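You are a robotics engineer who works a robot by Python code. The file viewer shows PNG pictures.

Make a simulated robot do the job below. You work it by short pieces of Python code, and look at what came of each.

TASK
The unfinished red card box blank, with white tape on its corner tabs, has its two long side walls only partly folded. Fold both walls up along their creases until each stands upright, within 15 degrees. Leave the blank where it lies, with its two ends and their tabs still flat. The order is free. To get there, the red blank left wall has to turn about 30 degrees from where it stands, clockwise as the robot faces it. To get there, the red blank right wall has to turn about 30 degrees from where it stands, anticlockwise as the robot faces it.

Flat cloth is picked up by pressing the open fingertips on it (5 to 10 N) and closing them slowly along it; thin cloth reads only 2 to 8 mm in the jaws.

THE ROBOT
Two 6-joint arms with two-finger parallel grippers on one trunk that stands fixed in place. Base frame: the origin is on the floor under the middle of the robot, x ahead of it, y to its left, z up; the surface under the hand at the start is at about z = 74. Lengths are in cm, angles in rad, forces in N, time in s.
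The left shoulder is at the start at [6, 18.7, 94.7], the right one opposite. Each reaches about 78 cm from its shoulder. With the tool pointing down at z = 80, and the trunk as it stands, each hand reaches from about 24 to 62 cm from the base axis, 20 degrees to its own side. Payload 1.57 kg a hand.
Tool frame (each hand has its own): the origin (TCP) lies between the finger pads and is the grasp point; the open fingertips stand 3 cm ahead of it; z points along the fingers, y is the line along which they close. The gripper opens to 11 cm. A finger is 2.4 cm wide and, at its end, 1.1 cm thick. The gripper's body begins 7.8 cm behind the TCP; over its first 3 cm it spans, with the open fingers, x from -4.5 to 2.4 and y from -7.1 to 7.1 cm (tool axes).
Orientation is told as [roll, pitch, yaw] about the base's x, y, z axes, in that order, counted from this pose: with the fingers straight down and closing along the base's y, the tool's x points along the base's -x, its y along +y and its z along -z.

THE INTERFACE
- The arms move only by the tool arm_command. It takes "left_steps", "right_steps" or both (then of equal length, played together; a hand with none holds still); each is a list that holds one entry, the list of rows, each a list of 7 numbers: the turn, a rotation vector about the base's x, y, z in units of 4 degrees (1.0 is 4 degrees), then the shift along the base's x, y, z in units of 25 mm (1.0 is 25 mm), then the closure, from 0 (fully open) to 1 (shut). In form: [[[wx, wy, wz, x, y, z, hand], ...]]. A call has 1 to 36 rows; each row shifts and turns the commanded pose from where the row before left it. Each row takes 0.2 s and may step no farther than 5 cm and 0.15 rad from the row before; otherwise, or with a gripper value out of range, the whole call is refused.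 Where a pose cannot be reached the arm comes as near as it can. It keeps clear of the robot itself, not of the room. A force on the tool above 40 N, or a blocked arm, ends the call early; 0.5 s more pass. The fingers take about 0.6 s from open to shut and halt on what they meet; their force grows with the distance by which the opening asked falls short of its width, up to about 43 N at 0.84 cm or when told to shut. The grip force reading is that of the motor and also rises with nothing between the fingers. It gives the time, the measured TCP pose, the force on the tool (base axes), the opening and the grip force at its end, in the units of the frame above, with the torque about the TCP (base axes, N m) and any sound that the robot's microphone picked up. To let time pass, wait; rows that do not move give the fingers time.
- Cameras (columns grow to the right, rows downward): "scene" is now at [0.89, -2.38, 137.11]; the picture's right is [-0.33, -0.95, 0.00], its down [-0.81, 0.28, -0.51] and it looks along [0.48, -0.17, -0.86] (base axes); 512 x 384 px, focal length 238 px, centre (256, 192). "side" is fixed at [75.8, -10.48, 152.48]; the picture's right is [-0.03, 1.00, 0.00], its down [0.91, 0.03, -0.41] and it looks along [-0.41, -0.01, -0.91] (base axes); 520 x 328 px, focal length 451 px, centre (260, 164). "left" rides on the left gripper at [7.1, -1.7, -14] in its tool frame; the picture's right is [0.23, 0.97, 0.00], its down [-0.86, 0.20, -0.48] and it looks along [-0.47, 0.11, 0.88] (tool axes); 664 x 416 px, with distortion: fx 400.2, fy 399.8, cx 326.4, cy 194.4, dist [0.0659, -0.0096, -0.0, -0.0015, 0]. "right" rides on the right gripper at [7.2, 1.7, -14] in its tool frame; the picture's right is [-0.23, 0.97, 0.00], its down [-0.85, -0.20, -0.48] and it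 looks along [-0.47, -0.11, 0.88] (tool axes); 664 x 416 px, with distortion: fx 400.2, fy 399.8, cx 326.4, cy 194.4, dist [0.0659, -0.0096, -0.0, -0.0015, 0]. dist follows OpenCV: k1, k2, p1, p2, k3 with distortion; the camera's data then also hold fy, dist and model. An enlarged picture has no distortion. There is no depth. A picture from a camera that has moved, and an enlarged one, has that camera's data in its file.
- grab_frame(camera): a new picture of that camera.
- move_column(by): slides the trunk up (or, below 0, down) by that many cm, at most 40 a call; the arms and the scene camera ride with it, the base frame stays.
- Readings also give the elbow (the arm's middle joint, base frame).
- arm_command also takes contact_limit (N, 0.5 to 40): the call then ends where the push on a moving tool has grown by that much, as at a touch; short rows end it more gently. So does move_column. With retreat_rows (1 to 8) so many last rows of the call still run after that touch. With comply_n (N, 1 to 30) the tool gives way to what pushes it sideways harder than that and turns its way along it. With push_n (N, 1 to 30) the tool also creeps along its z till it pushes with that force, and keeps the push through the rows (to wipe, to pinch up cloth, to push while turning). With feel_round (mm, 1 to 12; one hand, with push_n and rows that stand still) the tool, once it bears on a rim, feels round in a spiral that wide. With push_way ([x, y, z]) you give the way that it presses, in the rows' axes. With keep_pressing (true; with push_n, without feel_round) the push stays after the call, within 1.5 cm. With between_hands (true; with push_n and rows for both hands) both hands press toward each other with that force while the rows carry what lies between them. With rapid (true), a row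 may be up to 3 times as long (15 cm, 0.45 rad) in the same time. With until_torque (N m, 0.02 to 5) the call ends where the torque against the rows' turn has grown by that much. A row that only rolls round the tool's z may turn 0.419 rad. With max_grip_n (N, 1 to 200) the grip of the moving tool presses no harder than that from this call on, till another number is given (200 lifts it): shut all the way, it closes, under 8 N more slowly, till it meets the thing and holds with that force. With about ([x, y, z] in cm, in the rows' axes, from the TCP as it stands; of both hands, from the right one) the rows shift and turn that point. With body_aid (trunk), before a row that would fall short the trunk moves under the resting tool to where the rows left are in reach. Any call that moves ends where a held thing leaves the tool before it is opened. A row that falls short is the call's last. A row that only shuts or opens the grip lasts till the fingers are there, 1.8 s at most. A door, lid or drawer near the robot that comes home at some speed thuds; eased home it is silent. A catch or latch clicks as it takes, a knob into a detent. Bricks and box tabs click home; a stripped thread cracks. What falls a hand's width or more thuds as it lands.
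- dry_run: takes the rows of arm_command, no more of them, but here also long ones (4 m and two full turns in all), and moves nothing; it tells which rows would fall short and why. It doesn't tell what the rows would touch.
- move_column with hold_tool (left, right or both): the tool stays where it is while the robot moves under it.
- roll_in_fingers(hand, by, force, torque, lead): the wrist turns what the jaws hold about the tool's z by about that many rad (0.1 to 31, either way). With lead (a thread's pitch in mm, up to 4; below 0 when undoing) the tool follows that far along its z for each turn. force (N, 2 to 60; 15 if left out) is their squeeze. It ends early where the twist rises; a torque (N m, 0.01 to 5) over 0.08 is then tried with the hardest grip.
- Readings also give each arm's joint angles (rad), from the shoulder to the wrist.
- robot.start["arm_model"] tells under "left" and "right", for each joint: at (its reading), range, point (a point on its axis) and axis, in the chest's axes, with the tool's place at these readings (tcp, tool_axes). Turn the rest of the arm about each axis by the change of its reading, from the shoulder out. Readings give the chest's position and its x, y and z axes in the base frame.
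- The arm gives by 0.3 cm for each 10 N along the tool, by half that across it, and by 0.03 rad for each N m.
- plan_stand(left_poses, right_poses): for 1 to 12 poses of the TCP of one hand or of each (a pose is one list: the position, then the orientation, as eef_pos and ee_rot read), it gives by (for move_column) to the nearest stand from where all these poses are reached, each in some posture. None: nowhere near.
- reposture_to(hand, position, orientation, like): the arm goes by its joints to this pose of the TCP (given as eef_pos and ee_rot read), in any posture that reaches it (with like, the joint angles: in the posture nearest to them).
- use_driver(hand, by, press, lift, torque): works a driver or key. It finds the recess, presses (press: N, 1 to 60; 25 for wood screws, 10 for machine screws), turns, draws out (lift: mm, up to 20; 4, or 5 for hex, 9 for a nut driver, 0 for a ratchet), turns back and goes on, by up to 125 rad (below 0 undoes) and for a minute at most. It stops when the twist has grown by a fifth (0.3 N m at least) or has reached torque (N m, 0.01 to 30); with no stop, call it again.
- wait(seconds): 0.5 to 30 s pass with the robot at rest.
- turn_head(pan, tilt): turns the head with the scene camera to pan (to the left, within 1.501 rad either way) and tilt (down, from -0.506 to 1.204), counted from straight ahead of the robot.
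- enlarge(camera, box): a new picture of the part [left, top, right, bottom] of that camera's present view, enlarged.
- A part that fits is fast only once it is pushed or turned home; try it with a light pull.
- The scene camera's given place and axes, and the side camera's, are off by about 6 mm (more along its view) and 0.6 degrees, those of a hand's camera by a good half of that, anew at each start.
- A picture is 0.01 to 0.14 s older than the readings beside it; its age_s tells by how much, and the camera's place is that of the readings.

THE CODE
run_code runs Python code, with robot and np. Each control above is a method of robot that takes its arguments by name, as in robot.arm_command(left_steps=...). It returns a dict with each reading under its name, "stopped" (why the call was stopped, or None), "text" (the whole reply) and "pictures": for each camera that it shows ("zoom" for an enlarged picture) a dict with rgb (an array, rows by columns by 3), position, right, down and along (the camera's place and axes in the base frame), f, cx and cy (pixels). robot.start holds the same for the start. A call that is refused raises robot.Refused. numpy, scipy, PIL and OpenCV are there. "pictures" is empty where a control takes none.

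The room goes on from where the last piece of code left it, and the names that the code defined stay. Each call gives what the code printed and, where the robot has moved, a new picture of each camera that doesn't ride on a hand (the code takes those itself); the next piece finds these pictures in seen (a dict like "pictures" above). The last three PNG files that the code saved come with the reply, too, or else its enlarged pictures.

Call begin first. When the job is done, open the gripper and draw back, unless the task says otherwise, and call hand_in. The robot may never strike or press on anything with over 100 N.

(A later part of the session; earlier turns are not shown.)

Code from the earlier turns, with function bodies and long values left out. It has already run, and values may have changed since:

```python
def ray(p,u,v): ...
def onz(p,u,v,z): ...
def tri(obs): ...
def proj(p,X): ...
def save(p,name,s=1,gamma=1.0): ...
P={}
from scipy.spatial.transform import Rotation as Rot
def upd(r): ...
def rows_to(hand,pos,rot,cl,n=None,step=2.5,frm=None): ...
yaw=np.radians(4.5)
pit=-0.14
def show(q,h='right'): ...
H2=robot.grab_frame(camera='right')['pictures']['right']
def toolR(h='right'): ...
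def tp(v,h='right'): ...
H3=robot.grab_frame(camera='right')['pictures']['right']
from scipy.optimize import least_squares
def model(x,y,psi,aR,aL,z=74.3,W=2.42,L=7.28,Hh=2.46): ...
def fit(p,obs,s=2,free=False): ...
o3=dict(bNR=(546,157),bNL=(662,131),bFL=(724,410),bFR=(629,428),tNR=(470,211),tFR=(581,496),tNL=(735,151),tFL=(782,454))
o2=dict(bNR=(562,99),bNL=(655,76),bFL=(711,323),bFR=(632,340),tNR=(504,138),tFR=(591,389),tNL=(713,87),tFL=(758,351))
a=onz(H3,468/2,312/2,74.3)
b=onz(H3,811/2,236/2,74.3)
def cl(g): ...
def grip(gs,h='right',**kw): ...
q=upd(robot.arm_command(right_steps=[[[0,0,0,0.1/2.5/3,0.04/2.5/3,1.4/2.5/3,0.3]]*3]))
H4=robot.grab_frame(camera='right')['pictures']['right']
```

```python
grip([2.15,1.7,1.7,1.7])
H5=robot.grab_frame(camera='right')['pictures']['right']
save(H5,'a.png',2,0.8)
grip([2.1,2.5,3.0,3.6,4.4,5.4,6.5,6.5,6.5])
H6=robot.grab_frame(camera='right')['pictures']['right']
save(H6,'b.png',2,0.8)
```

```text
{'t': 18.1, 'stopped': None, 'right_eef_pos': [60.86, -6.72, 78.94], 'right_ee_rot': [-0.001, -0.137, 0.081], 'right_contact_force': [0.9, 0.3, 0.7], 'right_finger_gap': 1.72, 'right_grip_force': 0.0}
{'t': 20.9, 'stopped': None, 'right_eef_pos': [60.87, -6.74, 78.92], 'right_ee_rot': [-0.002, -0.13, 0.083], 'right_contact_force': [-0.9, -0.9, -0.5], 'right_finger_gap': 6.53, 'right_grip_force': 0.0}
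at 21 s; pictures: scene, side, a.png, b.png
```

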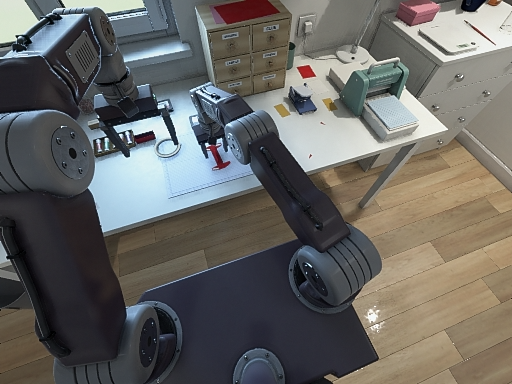

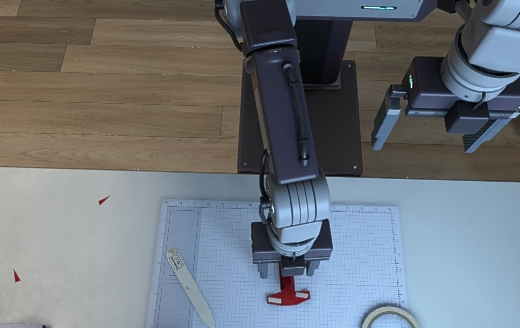

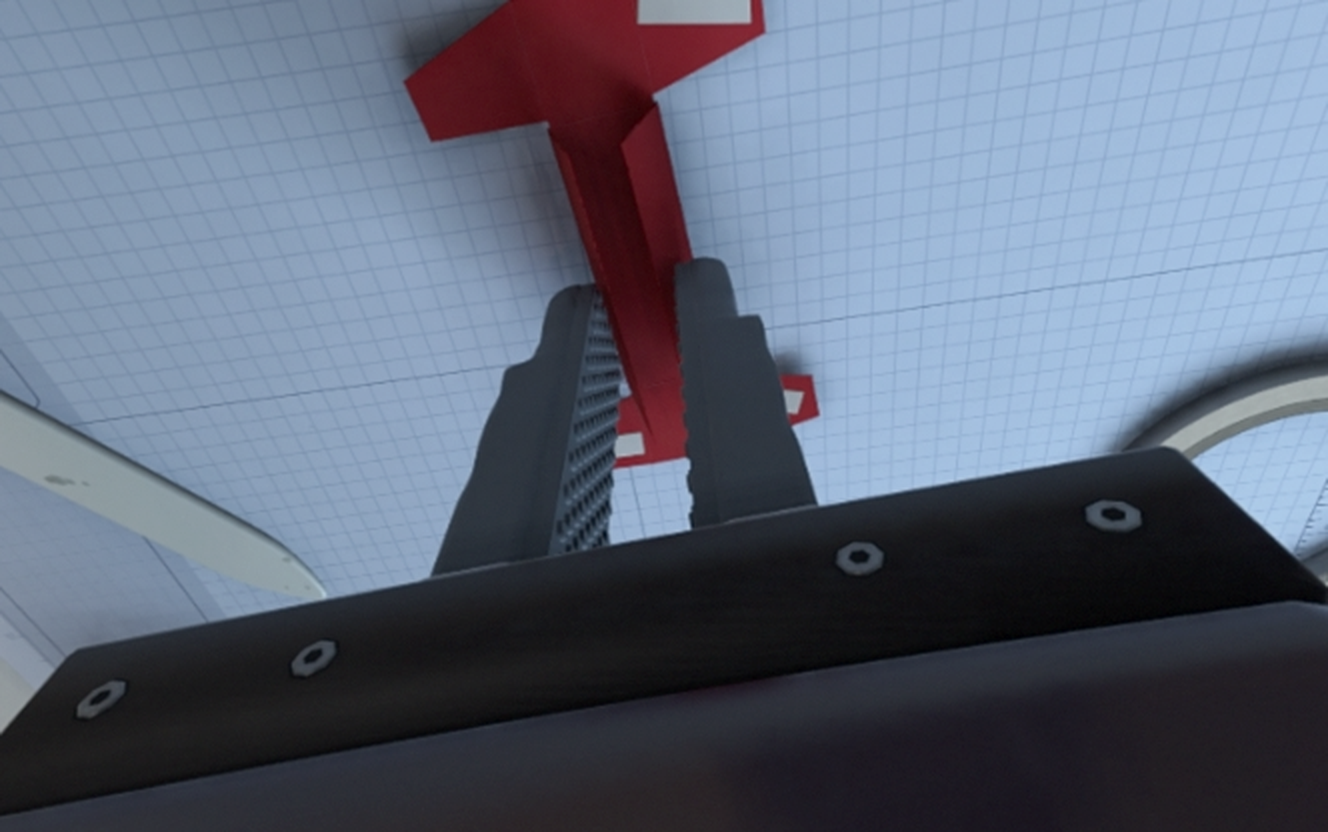

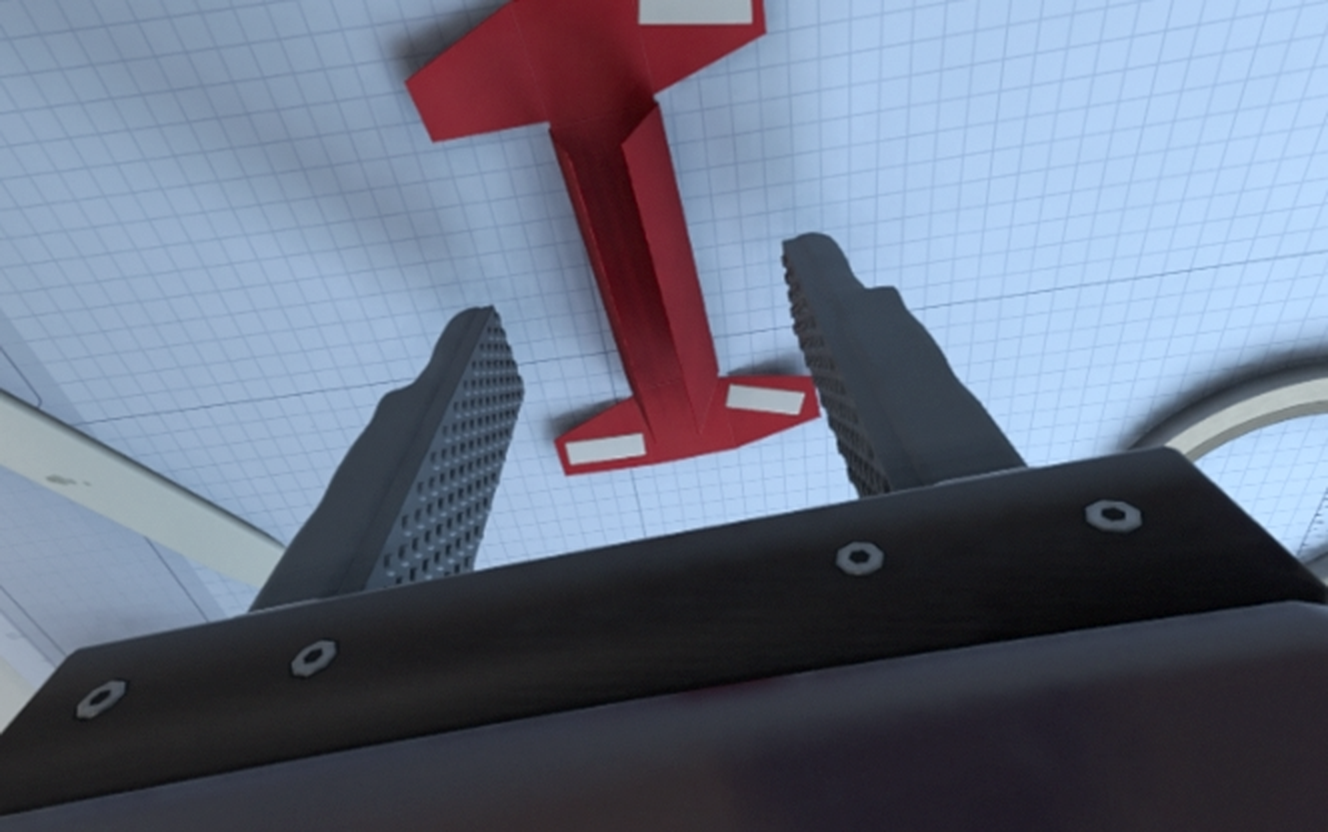

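```python
o6=dict(bNR=(550,128),bNL=(657,100),tNR=(567,153),tNL=(623,145),tFL=(700,432),tFR=(654,440),bFL=(719,376))
fit(H6,o6)
q=upd(robot.wait(seconds=10)); show(q)
Z=robot.enlarge(camera='right',box=[230,30,410,250])['pictures']['zoom']
save(Z,'a.png',2,0.55)
print({k:v for k,v in Z.items() if k!='rgb'})
```

```text
centre [60.57 -6.64] yaw 4.9 wallR 104.1 wallL 107.0 [] rms 2.4
{'t': 30.9, 'stopped': None, 'right_eef_pos': [60.87, -6.74, 78.92], 'right_ee_rot': [-0.002, -0.13, 0.083], 'right_contact_force': [-0.8, 0.6, 0.2], 'right_finger_gap': 6.53, 'right_grip_force': 0.0}
{'position': array([51.71, -5.59, 91.88]), 'right': array([0.1434, 0.9893, 0.0278]), 'down': array([ 0.7988, -0.1322,  0.5869]), 'along': array([ 0.5843, -0.0619, -0.8092]), 'f': 760.5, 'cx': 343.8, 'cy': 309.2, 'age_s': 0.103}
at 31 s; pictures: scene, side, a.png
```

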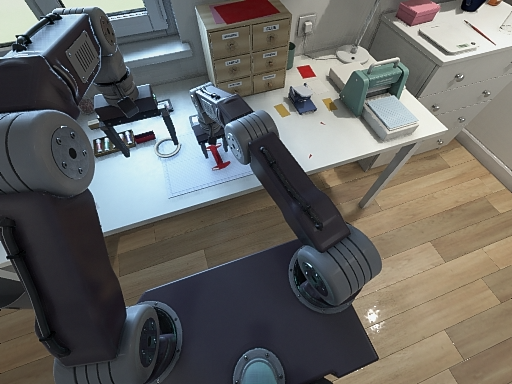

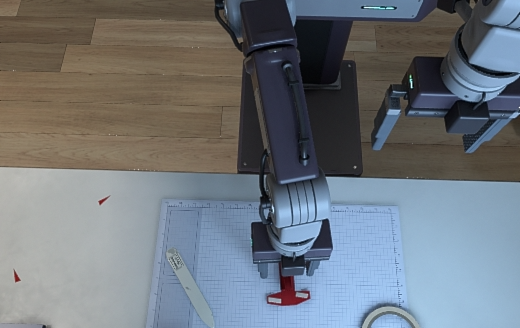

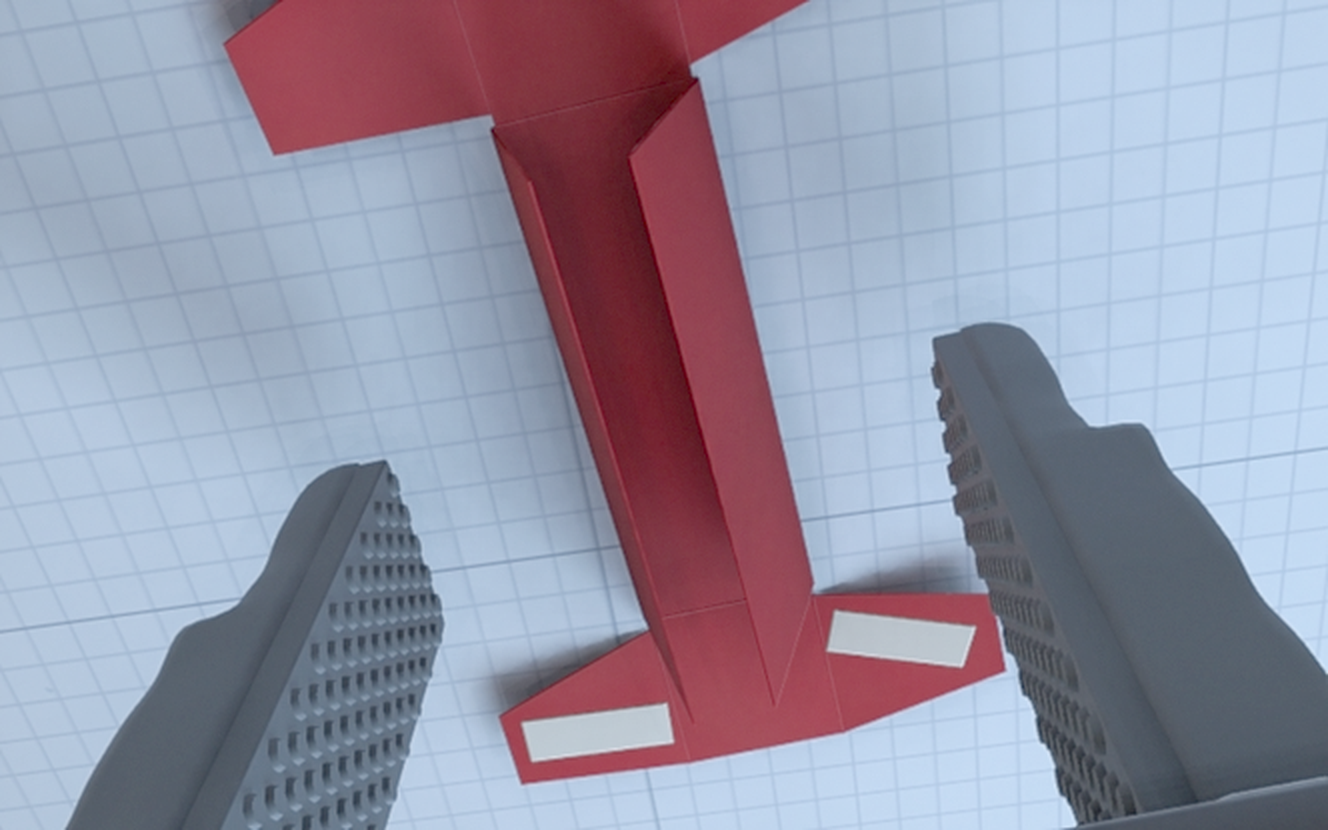

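```python
oZ=dict(bNR=(494,128),bNL=(697,78),tNR=(529,181),tNL=(630,156),tFR=(693,723),tFL=(775,707),bFL=(814,586))
fit(Z,oZ);fit(Z,oZ,free=True)
sd=robot.start['pictures']['side']
print('table edge',onz(sd,260,174,74.0),'mat edge',onz(sd,280,202,74.3))
def RR(rot): return Rot.from_euler('xyz',rot).as_matrix()@np.diag([-1,1,-1.])
q=upd(robot.arm_command(right_steps=[rows_to('right',[60.3,-6.8,84],[0,pit,yaw],cl(6.5),step=1.2)])); show(q)
rotR=[np.radians(30),-0.14,np.radians(4.7)]
print(RR(rotR).round(2))
g=2.0
tipR=np.array([60.3,-6.8,81.0]); tcpR=tipR-RR(rotR)@np.array([1.2,g/2,3]); print(tcpR)
a=rows_to('right',tcpR,rotR,cl(g)); b=rows_to('right',tcpR-[0,0,5],rotR,cl(g),frm=(tcpR,rotR))
print(robot.dry_run(right_steps=[a+b])['text'])
rotL=[0,-1.0,-0.05]
tipL=np.array([55.15,-7.15,74.3]); tcpL=tipL-RR(rotL)@np.array([1.2,0,3]); print(tcpL)
up=tcpL+[-1.5,0,4]
c=rows_to('left',up,rotL,1.0); d=rows_to('left',tcpL,rotL,1.0,frm=(up,rotL))
print(len(c),robot.dry_run(left_steps=[c+d])['text'])
```

```text
centre [60.61 -6.63] yaw 5.0 wallR 104.0 wallL 107.9 [] rms 3.27
centre [60.65 -6.62] yaw 5.1 wallR 103.9 wallL 108.3 [2.41 7.38 2.41] rms 2.6
table edge [ 43.02510556 -11.43303468  74.        ] mat edge [48.59303821 -7.60888925 74.3       ]
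{'t': 32.3, 'stopped': None, 'right_eef_pos': [60.07, -6.59, 84.1], 'right_ee_rot': [0.002, -0.144, 0.08], 'right_contact_force': [0.1, 0.4, -0.6], 'right_finger_gap': 6.53, 'right_grip_force': 0.1}
[[-0.99 -0.14  0.08]
 [-0.08  0.86  0.51]
 [-0.14  0.5  -0.86]]
[61.38634452 -9.0846945  83.24500036]
every row is in reach
[53.27629439 -7.05623657 76.9306721 ]
11 every row is in reach
at 32 s; pictures: scene, side
```

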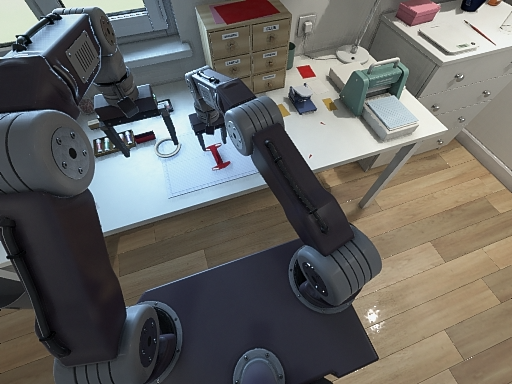

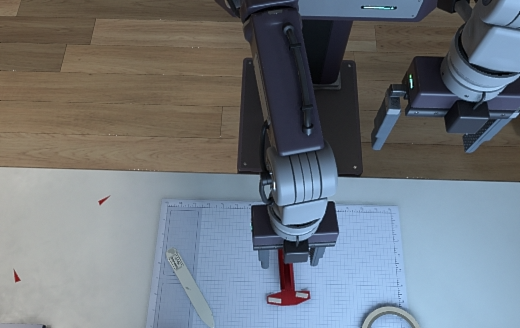

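```python
q=upd(robot.arm_command(right_steps=[rows_to('right',tcpR+[0,-1,2],rotR,cl(g),n=10)])); show(q)
mid=np.array([50,4,86.])
c=rows_to('left',mid,rotL,1.0,n=14); d=rows_to('left',up,rotL,1.0,frm=(mid,rotL),step=1.5)
print(robot.dry_run(left_steps=[c+d])['text'])
q=upd(robot.arm_command(left_steps=[c])); show(q,'left')
q=upd(robot.arm_command(left_steps=[rows_to('left',up,rotL,1.0,step=1.5)],contact_limit=8)); show(q,'left')
L1=robot.grab_frame(camera='left')['pictures']['left']; save(L1,'a.png',2,0.8)
H7=robot.grab_frame(camera='right')['pictures']['right']; save(H7,'b.png',2,0.8)
```

```text
{'t': 35.4, 'stopped': None, 'right_eef_pos': [61.41, -10.24, 85.11], 'right_ee_rot': [0.52, -0.139, 0.078], 'right_contact_force': [0.3, -0.6, -0.3], 'right_finger_gap': 1.99, 'right_grip_force': 0.0}
left hand would fall short: row 14 (row 14: joint 6 at its end (1 is at the shoulder); short by 0.7 cm and 0.035 rad; another posture of the arm reaches the last pose; with body_aid the robot looks for a place from which the rows are in reach)
{'t': 39.5, 'stopped': None, 'left_eef_pos': [49.88, 4.37, 86.77], 'left_ee_rot': [0.009, -0.962, -0.054], 'left_contact_force': [0.4, 0.0, 0.2], 'left_finger_gap': 0.01, 'left_grip_force': 33.4}
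{'t': 45.1, 'stopped': None, 'left_eef_pos': [51.55, -7.29, 80.91], 'left_ee_rot': [0.017, -1.001, -0.062], 'left_contact_force': [1.0, -0.3, 0.4], 'left_finger_gap': 0.01, 'left_grip_force': 33.4}
at 45 s; pictures: scene, side, a.png, b.png
```

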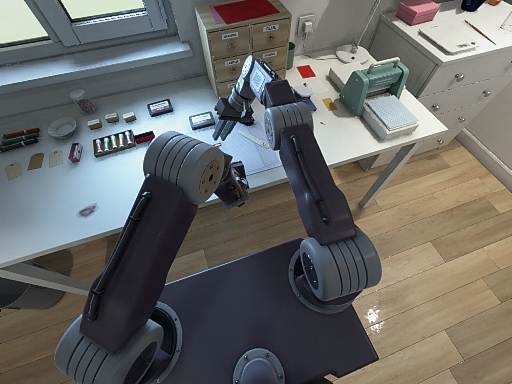

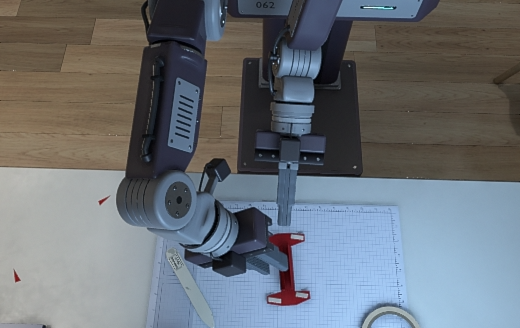

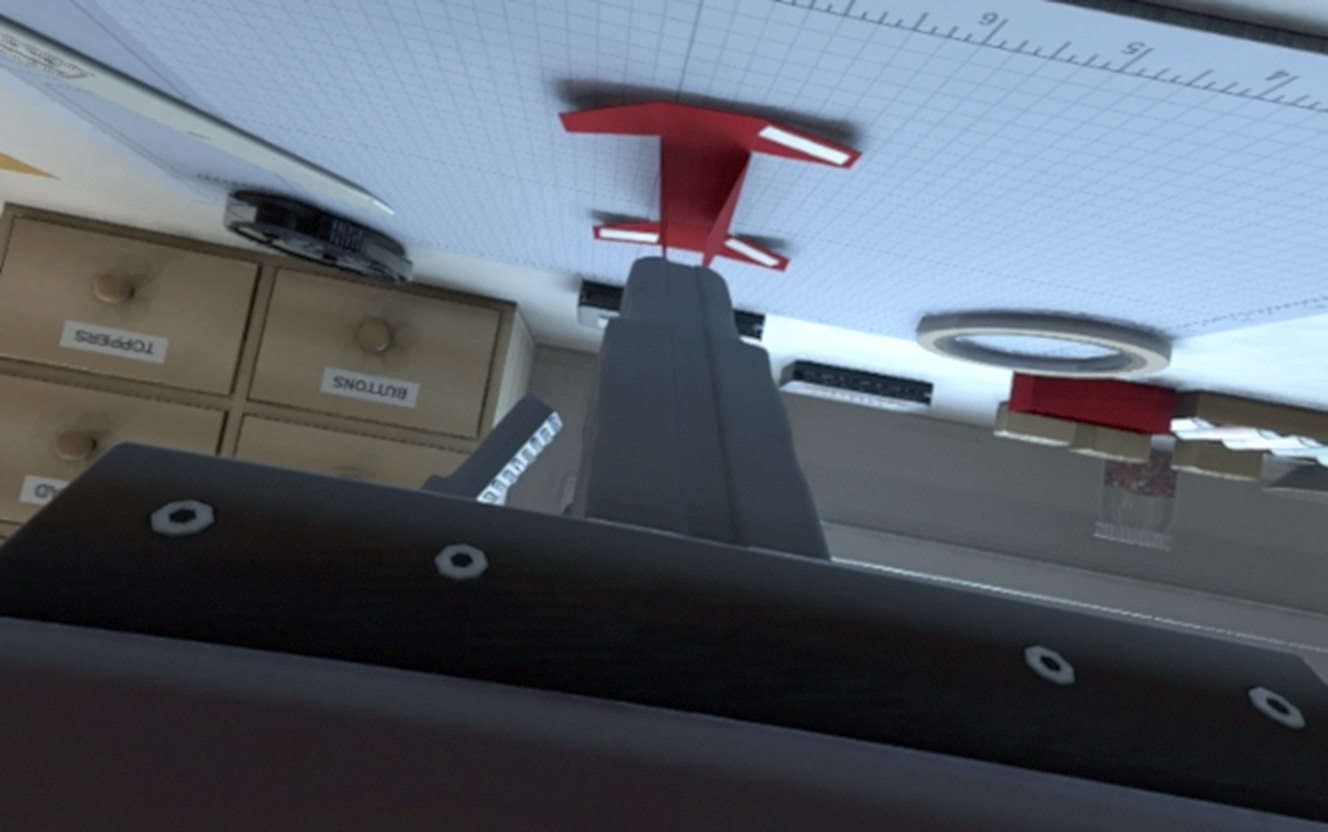

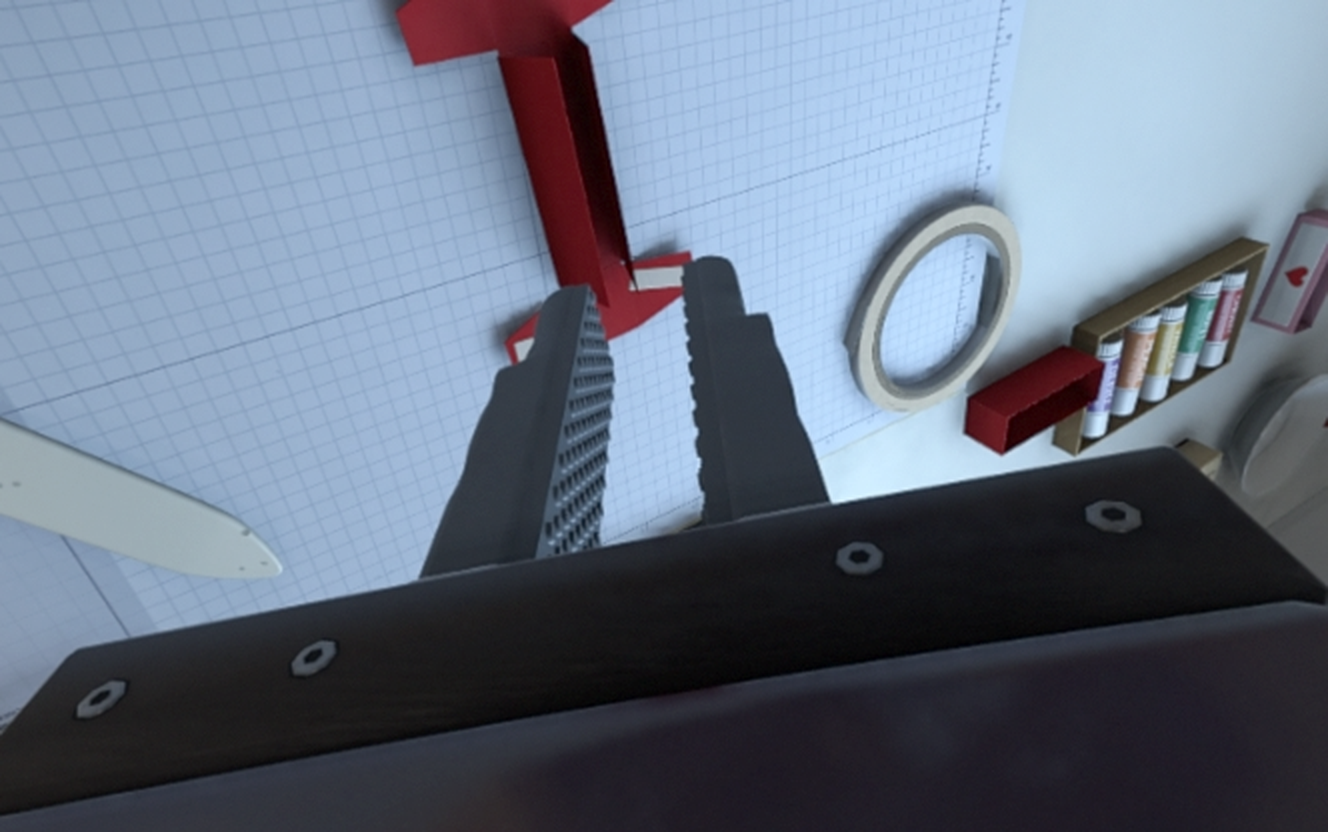

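```python
q=upd(robot.arm_command(left_steps=[rows_to('left',tcpL+[0,0.05,1.0],rotL,1.0,step=0.6)],contact_limit=4)); show(q,'left')
print('tip',tp([1.2,0,3],'left').round(2),tp([-1.2,0,3],'left').round(2))
q=upd(robot.arm_command(right_steps=[rows_to('right',tcpR+[0,0,-1.5],rotR,cl(g),step=0.8)],contact_limit=4)); show(q)
L2=robot.grab_frame(camera='left')['pictures']['left']; save(L2,'a.png',2,0.8)
H8=robot.grab_frame(camera='right')['pictures']['right']; save(H8,'b.png',2,0.8)
S1=robot.enlarge(camera="side",box=[245,205,332,287])['pictures']['zoom']; save(S1,'c.png',2,0.7)
```

```text
{'t': 47.0, 'stopped': None, 'left_eef_pos': [53.5, -6.82, 77.89], 'left_ee_rot': [0.002, -0.998, -0.05], 'left_contact_force': [-0.3, -0.5, -0.2], 'left_finger_gap': 0.01, 'left_grip_force': 33.3}
tip [55.37 -6.91 75.26] [56.67 -6.97 77.27]
{'t': 48.9, 'stopped': None, 'right_eef_pos': [61.57, -9.15, 81.82], 'right_ee_rot': [0.53, -0.14, 0.079], 'right_contact_force': [0.7, 0.9, -0.3], 'right_finger_gap': 1.99, 'right_grip_force': 0.1}
at 49 s; pictures: scene, side, a.png, b.png, c.png
```

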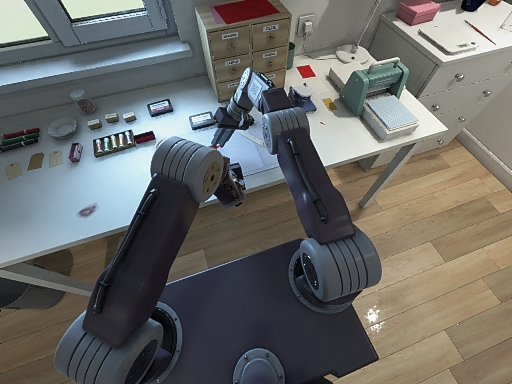

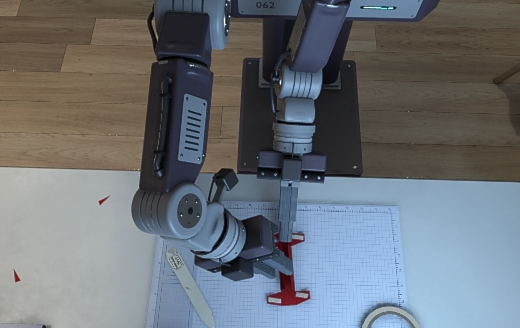

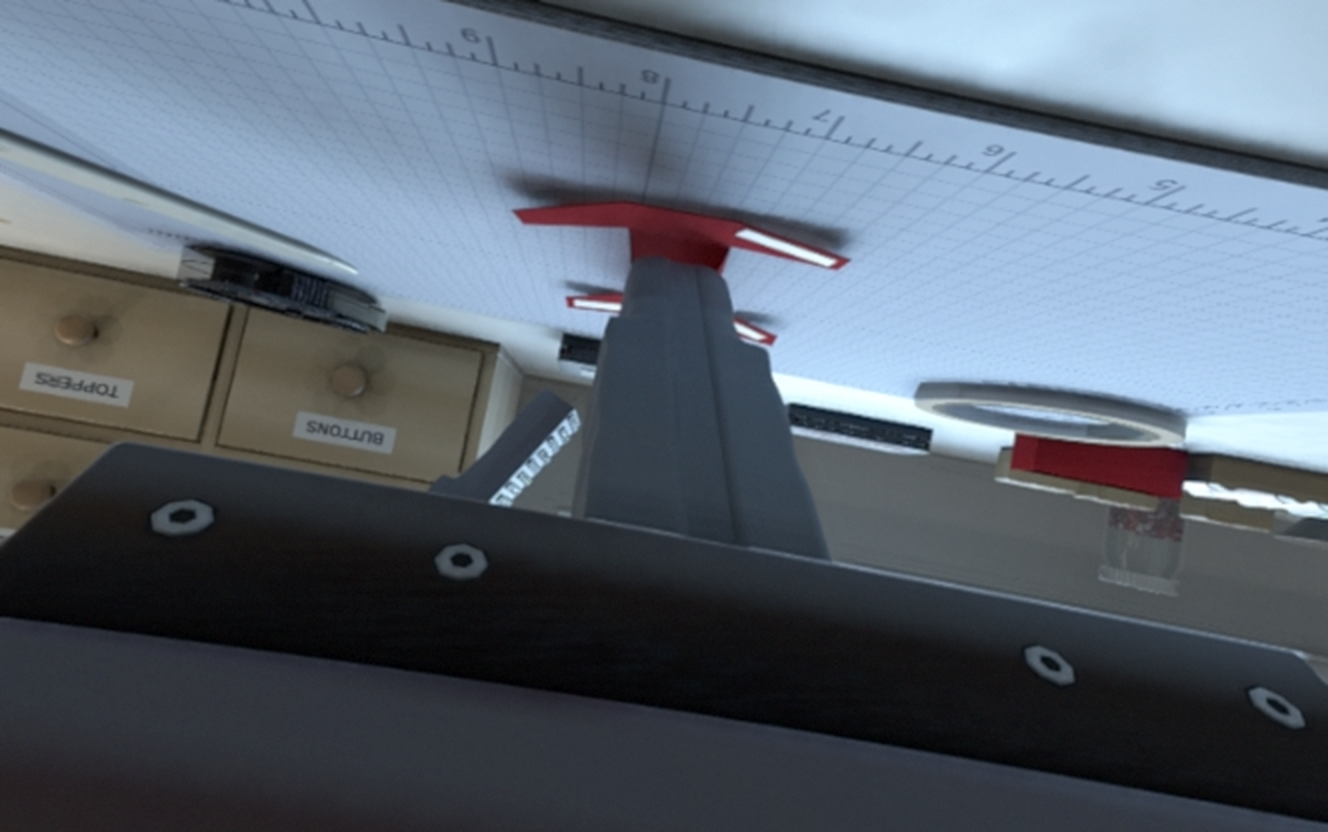

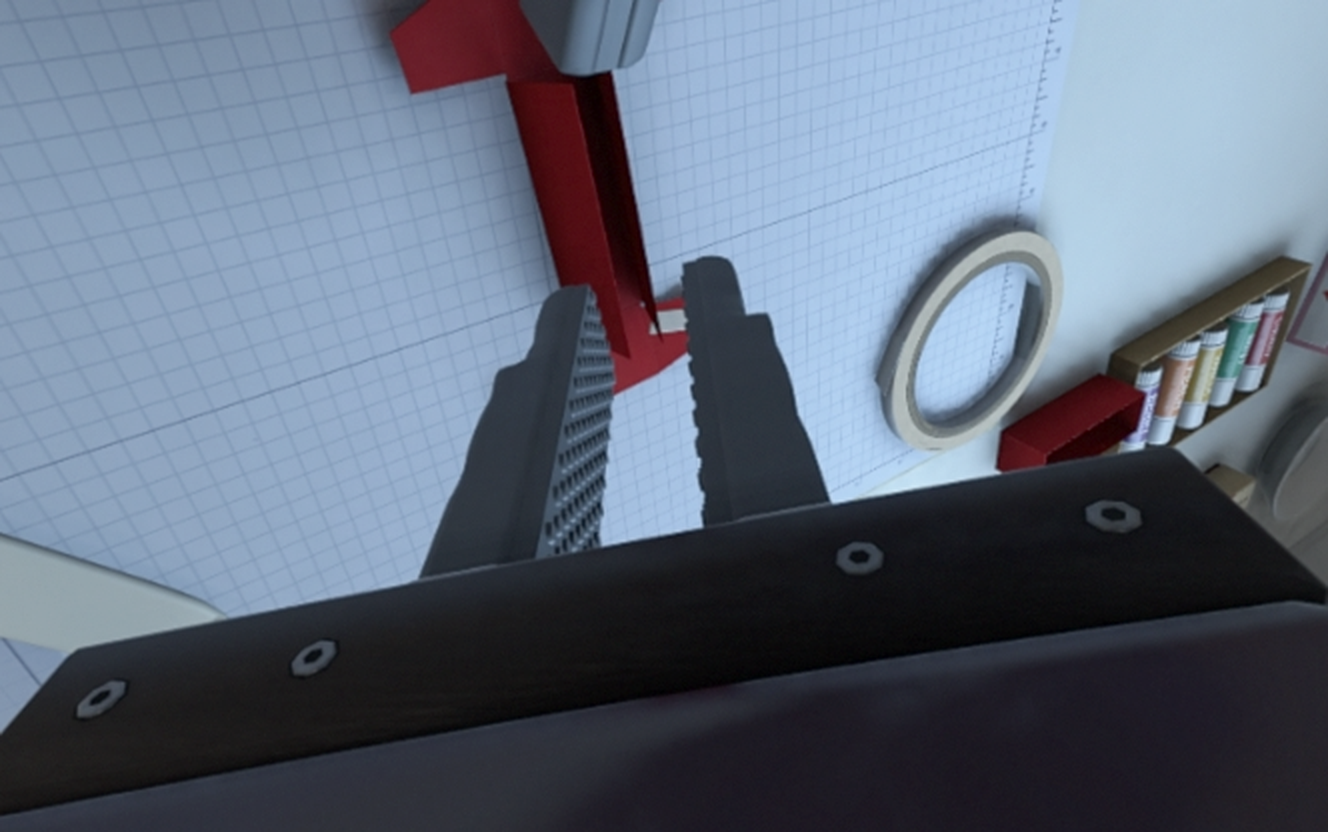

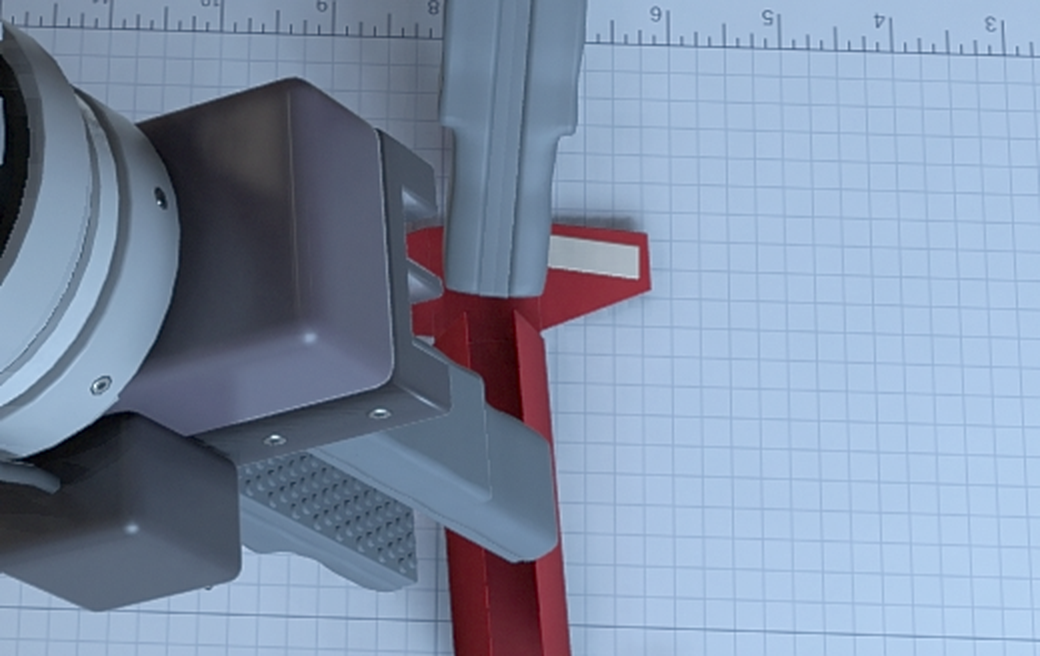

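```python
q=upd(robot.arm_command(left_steps=[[[0,0,0,-0.1/2.5,-0.07/2.5,-0.15/2.5,1.0]]*2+[[0,0,0,0,0,-0.1/2.5,1.0]]*12],contact_limit=2.5)); show(q,'left')
print('tip',tp([1.2,0,3],'left').round(2),tp([-1.2,0,3],'left').round(2))
if q['stopped']:
    q=upd(robot.arm_command(left_steps=[[[0,0,0,0,0,0,1.0]]*6],push_n=5,push_way=[0,0,-1],keep_pressing=True)); print(q['text'])
    print('tip',tp([1.2,0,3],'left').round(2),tp([-1.2,0,3],'left').round(2))
L3=robot.grab_frame(camera='left')['pictures']['left']; save(L3,'a.png',2,0.8)
H9=robot.enlarge(camera='right',box=[190,0,410,220])['pictures']['zoom']; save(H9,'b.png',2,0.6)
S2=robot.enlarge(camera="side",box=[245,228,332,310])['pictures']['zoom']; save(S2,'c.png',2,0.7)
```

```text
{'t': 51.7, 'stopped': "stopped in row 12 (left hand): the force on the tool changed by as much as was asked; the commanded pose now lies on the row's line, as far along as the tool got", 'left_eef_pos': [53.27, -7.07, 77.03], 'left_ee_rot': [0.002, -0.998, -0.05], 'left_contact_force': [-0.5, -0.6, -0.4], 'left_finger_gap': 0.01, 'left_grip_force': 33.2}
tip [55.14 -7.16 74.4 ] [56.44 -7.22 76.41]
t: 53.1
left_eef_pos: [53.31, -7.06, 77.01]
left_ee_rot: [-0.015, -1.003, -0.037]
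left_contact_force: [0.6, -1.0, 4.4]
left_mean force: [0.17, -0.29, 4.3]
left_still pressing with: 5
left_ft_torque: [0.01, -0.09, 0.0]
left_finger_gap: 0.01
left_grip_force: 32.7
left_joint angles: [-0.744, 1.098, 0.0, 1.798, -2.323, 0.824, 2.939]
left_elbow: [25.93, 0.51, 113.6]
right_eef_pos: [61.54, -9.17, 81.84]
right_ee_rot: [0.53, -0.14, 0.079]
right_contact_force: [0.0, -0.6, 0.8]
right_mean force: [0.17, -0.03, 0.25]
right_ft_torque: [0.01, 0.0, 0.0]
right_finger_gap: 1.99
right_grip_force: 0.1
right_joint angles: [0.054, 1.314, 0.0, 0.583, 0.578, 1.239, -0.363]
right_elbow: [34.39, -20.43, 107.93]
left joints allow a turn about the tool's z of: [5.934, 0.0]
trunk travel left (down, up): [-56.4, 42.6]
chest position: [0.25, -0.04, 103.55]
chest axes: [[1.0, 0.0, -0.0015], [0.0, 1.0, 0.0008], [0.0015, -0.0008, 1.0]]
head pan, tilt: [-0.332, 1.033]
tip [55.19 -7.17 74.39] [56.48 -7.22 76.41]
at 53 s; pictures: scene, side, a.png, b.png, c.png
```

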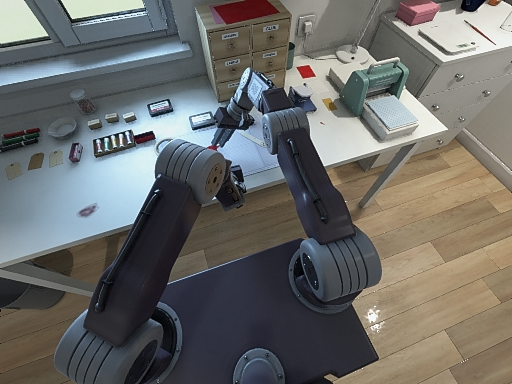

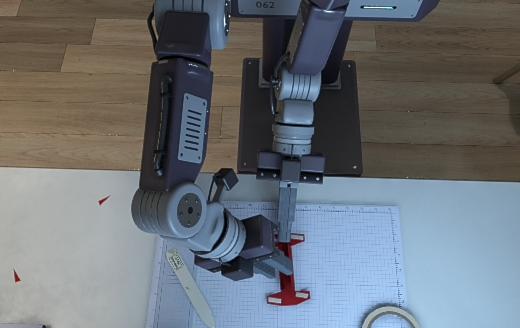

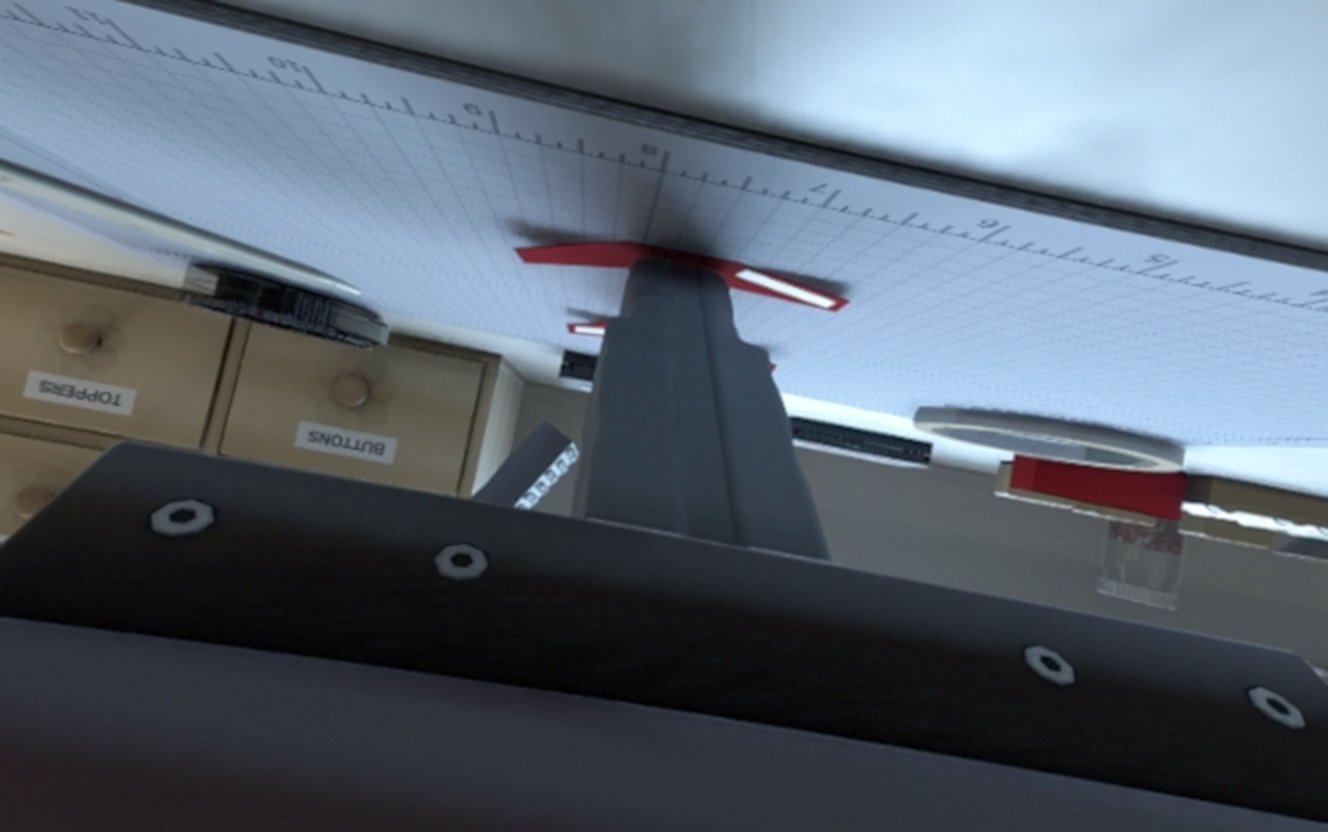

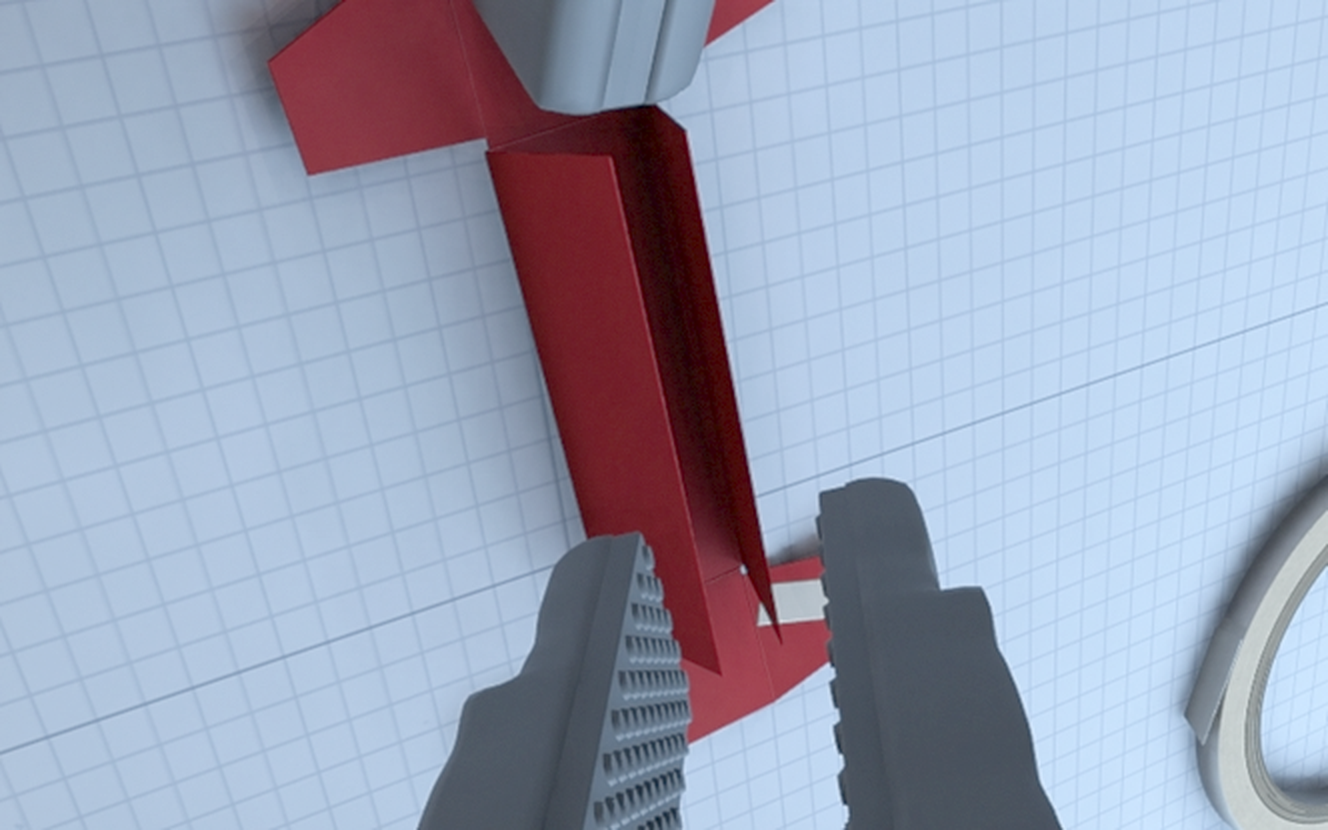

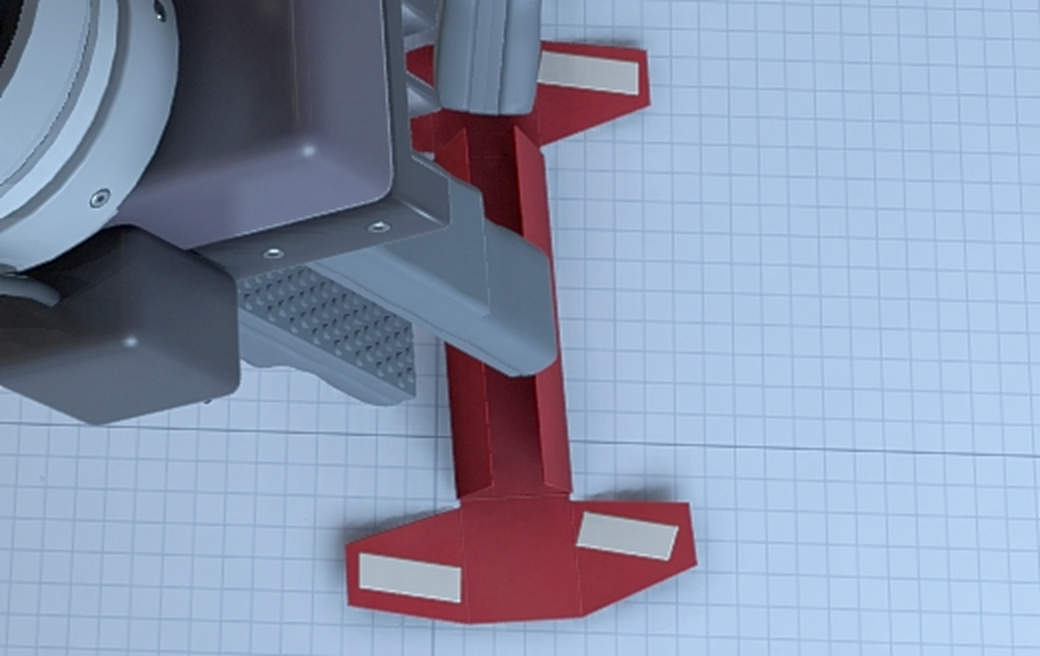

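```python
def toolR_from_cam(p):
    # tool axes recovered from the camera's given axes
    Ct=np.array([[-0.23,0.97,0.0],[-0.85,-0.20,-0.48],[-0.47,-0.11,0.88]])
    return Ct
# camera axes in the tool frame from H3 and its reading
R3=RR([-0.001,-0.137,0.082]);p3=np.array([60.7,-6.66,77.39])
Ct=np.array([R3.T@H3[k] for k in('right','down','along')]); ct=R3.T@(H3['position']-p3); print(Ct.round(4),ct.round(2))
def toolcam(p,w=np.zeros(3)):
    C=Rot.from_rotvec(w).apply(Ct); d=dict(p); d.update(position=ct,right=C[0],down=C[1],along=C[2]); return d
tips=[(H3,[1.2,-3.845,3],(468,312)),(H3,[1.2,3.845,3],(811,236)),(H3,[-1.2,-3.845,3],(500,398)),(Z,[1.2,-3.265,3],(386,461)),(Z,[1.2,3.265,3],(933,338)),(H9,[1.2,-0.995,3],(639,532)),(H9,[1.2,0.995,3],(820,493))]
o=least_squares(lambda w:np.concatenate([proj(toolcam(p,w),X)*2-uv for p,X,uv in tips]),np.zeros(3));wc=o.x;print(np.degrees(wc),o.fun.round(1))
def corr(p):
    B=np.array([p['right'],p['down'],p['along']]); Rt=B.T@Ct   # base<-tool
    C=Rot.from_rotvec(wc).apply(Ct)@Rt.T; d=dict(p); d.update(right=C[0],down=C[1],along=C[2]); return d
o9=dict(bNR=(486,153),tNR=(610,157),tNL=(685,130),tFR=(721,675),tFL=(781,645),bFL=(745,571))
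fit(corr(H9),o9);fit(H9,o9);fit(corr(Z),oZ);fit(corr(H3),o3)
print(tp([1.2,0.995,3]))
```

```text
[[-2.277e-01  9.738e-01  4.000e-04]
 [-8.547e-01 -1.996e-01 -4.793e-01]
 [-4.666e-01 -1.096e-01  8.777e-01]] [  7.25   1.68 -14.06]
[-0.46678632  0.19564967 -0.23363432] [ 3.4 -2.3 -5.3  0.1  4.2  1.   4.5 -2.5 -5.5  2.1  8.2 -1.1 -8.4  1.6]
centre [60.67 -6.44] yaw 5.3 wallR 104.0 wallL 108.0 [] rms 3.25
centre [60.73 -6.65] yaw 5.0 wallR 104.4 wallL 107.8 [] rms 3.05
centre [60.53 -6.45] yaw 5.3 wallR 103.7 wallL 108.3 [] rms 2.82
centre [60.52 -6.62] yaw 4.5 wallR 59.8 wallL 60.3 [] rms 1.39
[60.45810736 -6.87312391 79.60753644]
at 53 s; pictures: none, as the robot has not moved
```

```python
def go_tip(target,v,rot,g,step=0.4,lim=3,h='right'):
    cur=tp(v,h); dp=np.array(target)-cur; n=int(max(1,np.ceil(np.linalg.norm(dp)/step)))
    rows=[[0,0,0]+list(dp/2.5/n)+[cl(g)]]*n
    q=upd(robot.arm_command(**{h+'_steps':[rows]},contact_limit=lim)); show(q,h); print('tip',tp(v,h).round(2),'left F',q['left_contact_force']); return q
def rel(dp,g,n=3,lim=3):
    rows=[[0,0,0]+list(np.array(dp)/2.5/n)+[cl(g)]]*n
    q=upd(robot.arm_command(right_steps=[rows],contact_limit=lim)); show(q); print('left F',q['left_contact_force']); return q
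def look(name='a.png',box=[220,30,420,250]):
    p=robot.enlarge(camera='right',box=box)['pictures']['zoom']; save(p,name,2,0.6); return p
vL=[1.2,0.995,3]
go_tip([60.3,-6.73,77.2],vL,rotR,2.0)
H10=look()
S3=robot.enlarge(camera="side",box=[245,228,332,310])['pictures']['zoom']; save(S3,'c.png',2,0.7)
```

```text
{'t': 55.1, 'stopped': None, 'right_eef_pos': [61.07, -9.16, 79.53], 'right_ee_rot': [0.53, -0.142, 0.079], 'right_contact_force': [-0.4, 0.0, -0.1], 'right_finger_gap': 1.99, 'right_grip_force': 0.1}
tip [59.99 -6.86 77.3 ] left F [0.8, 0.1, 4.7]
at 55 s; pictures: scene, side, a.png, c.png
```

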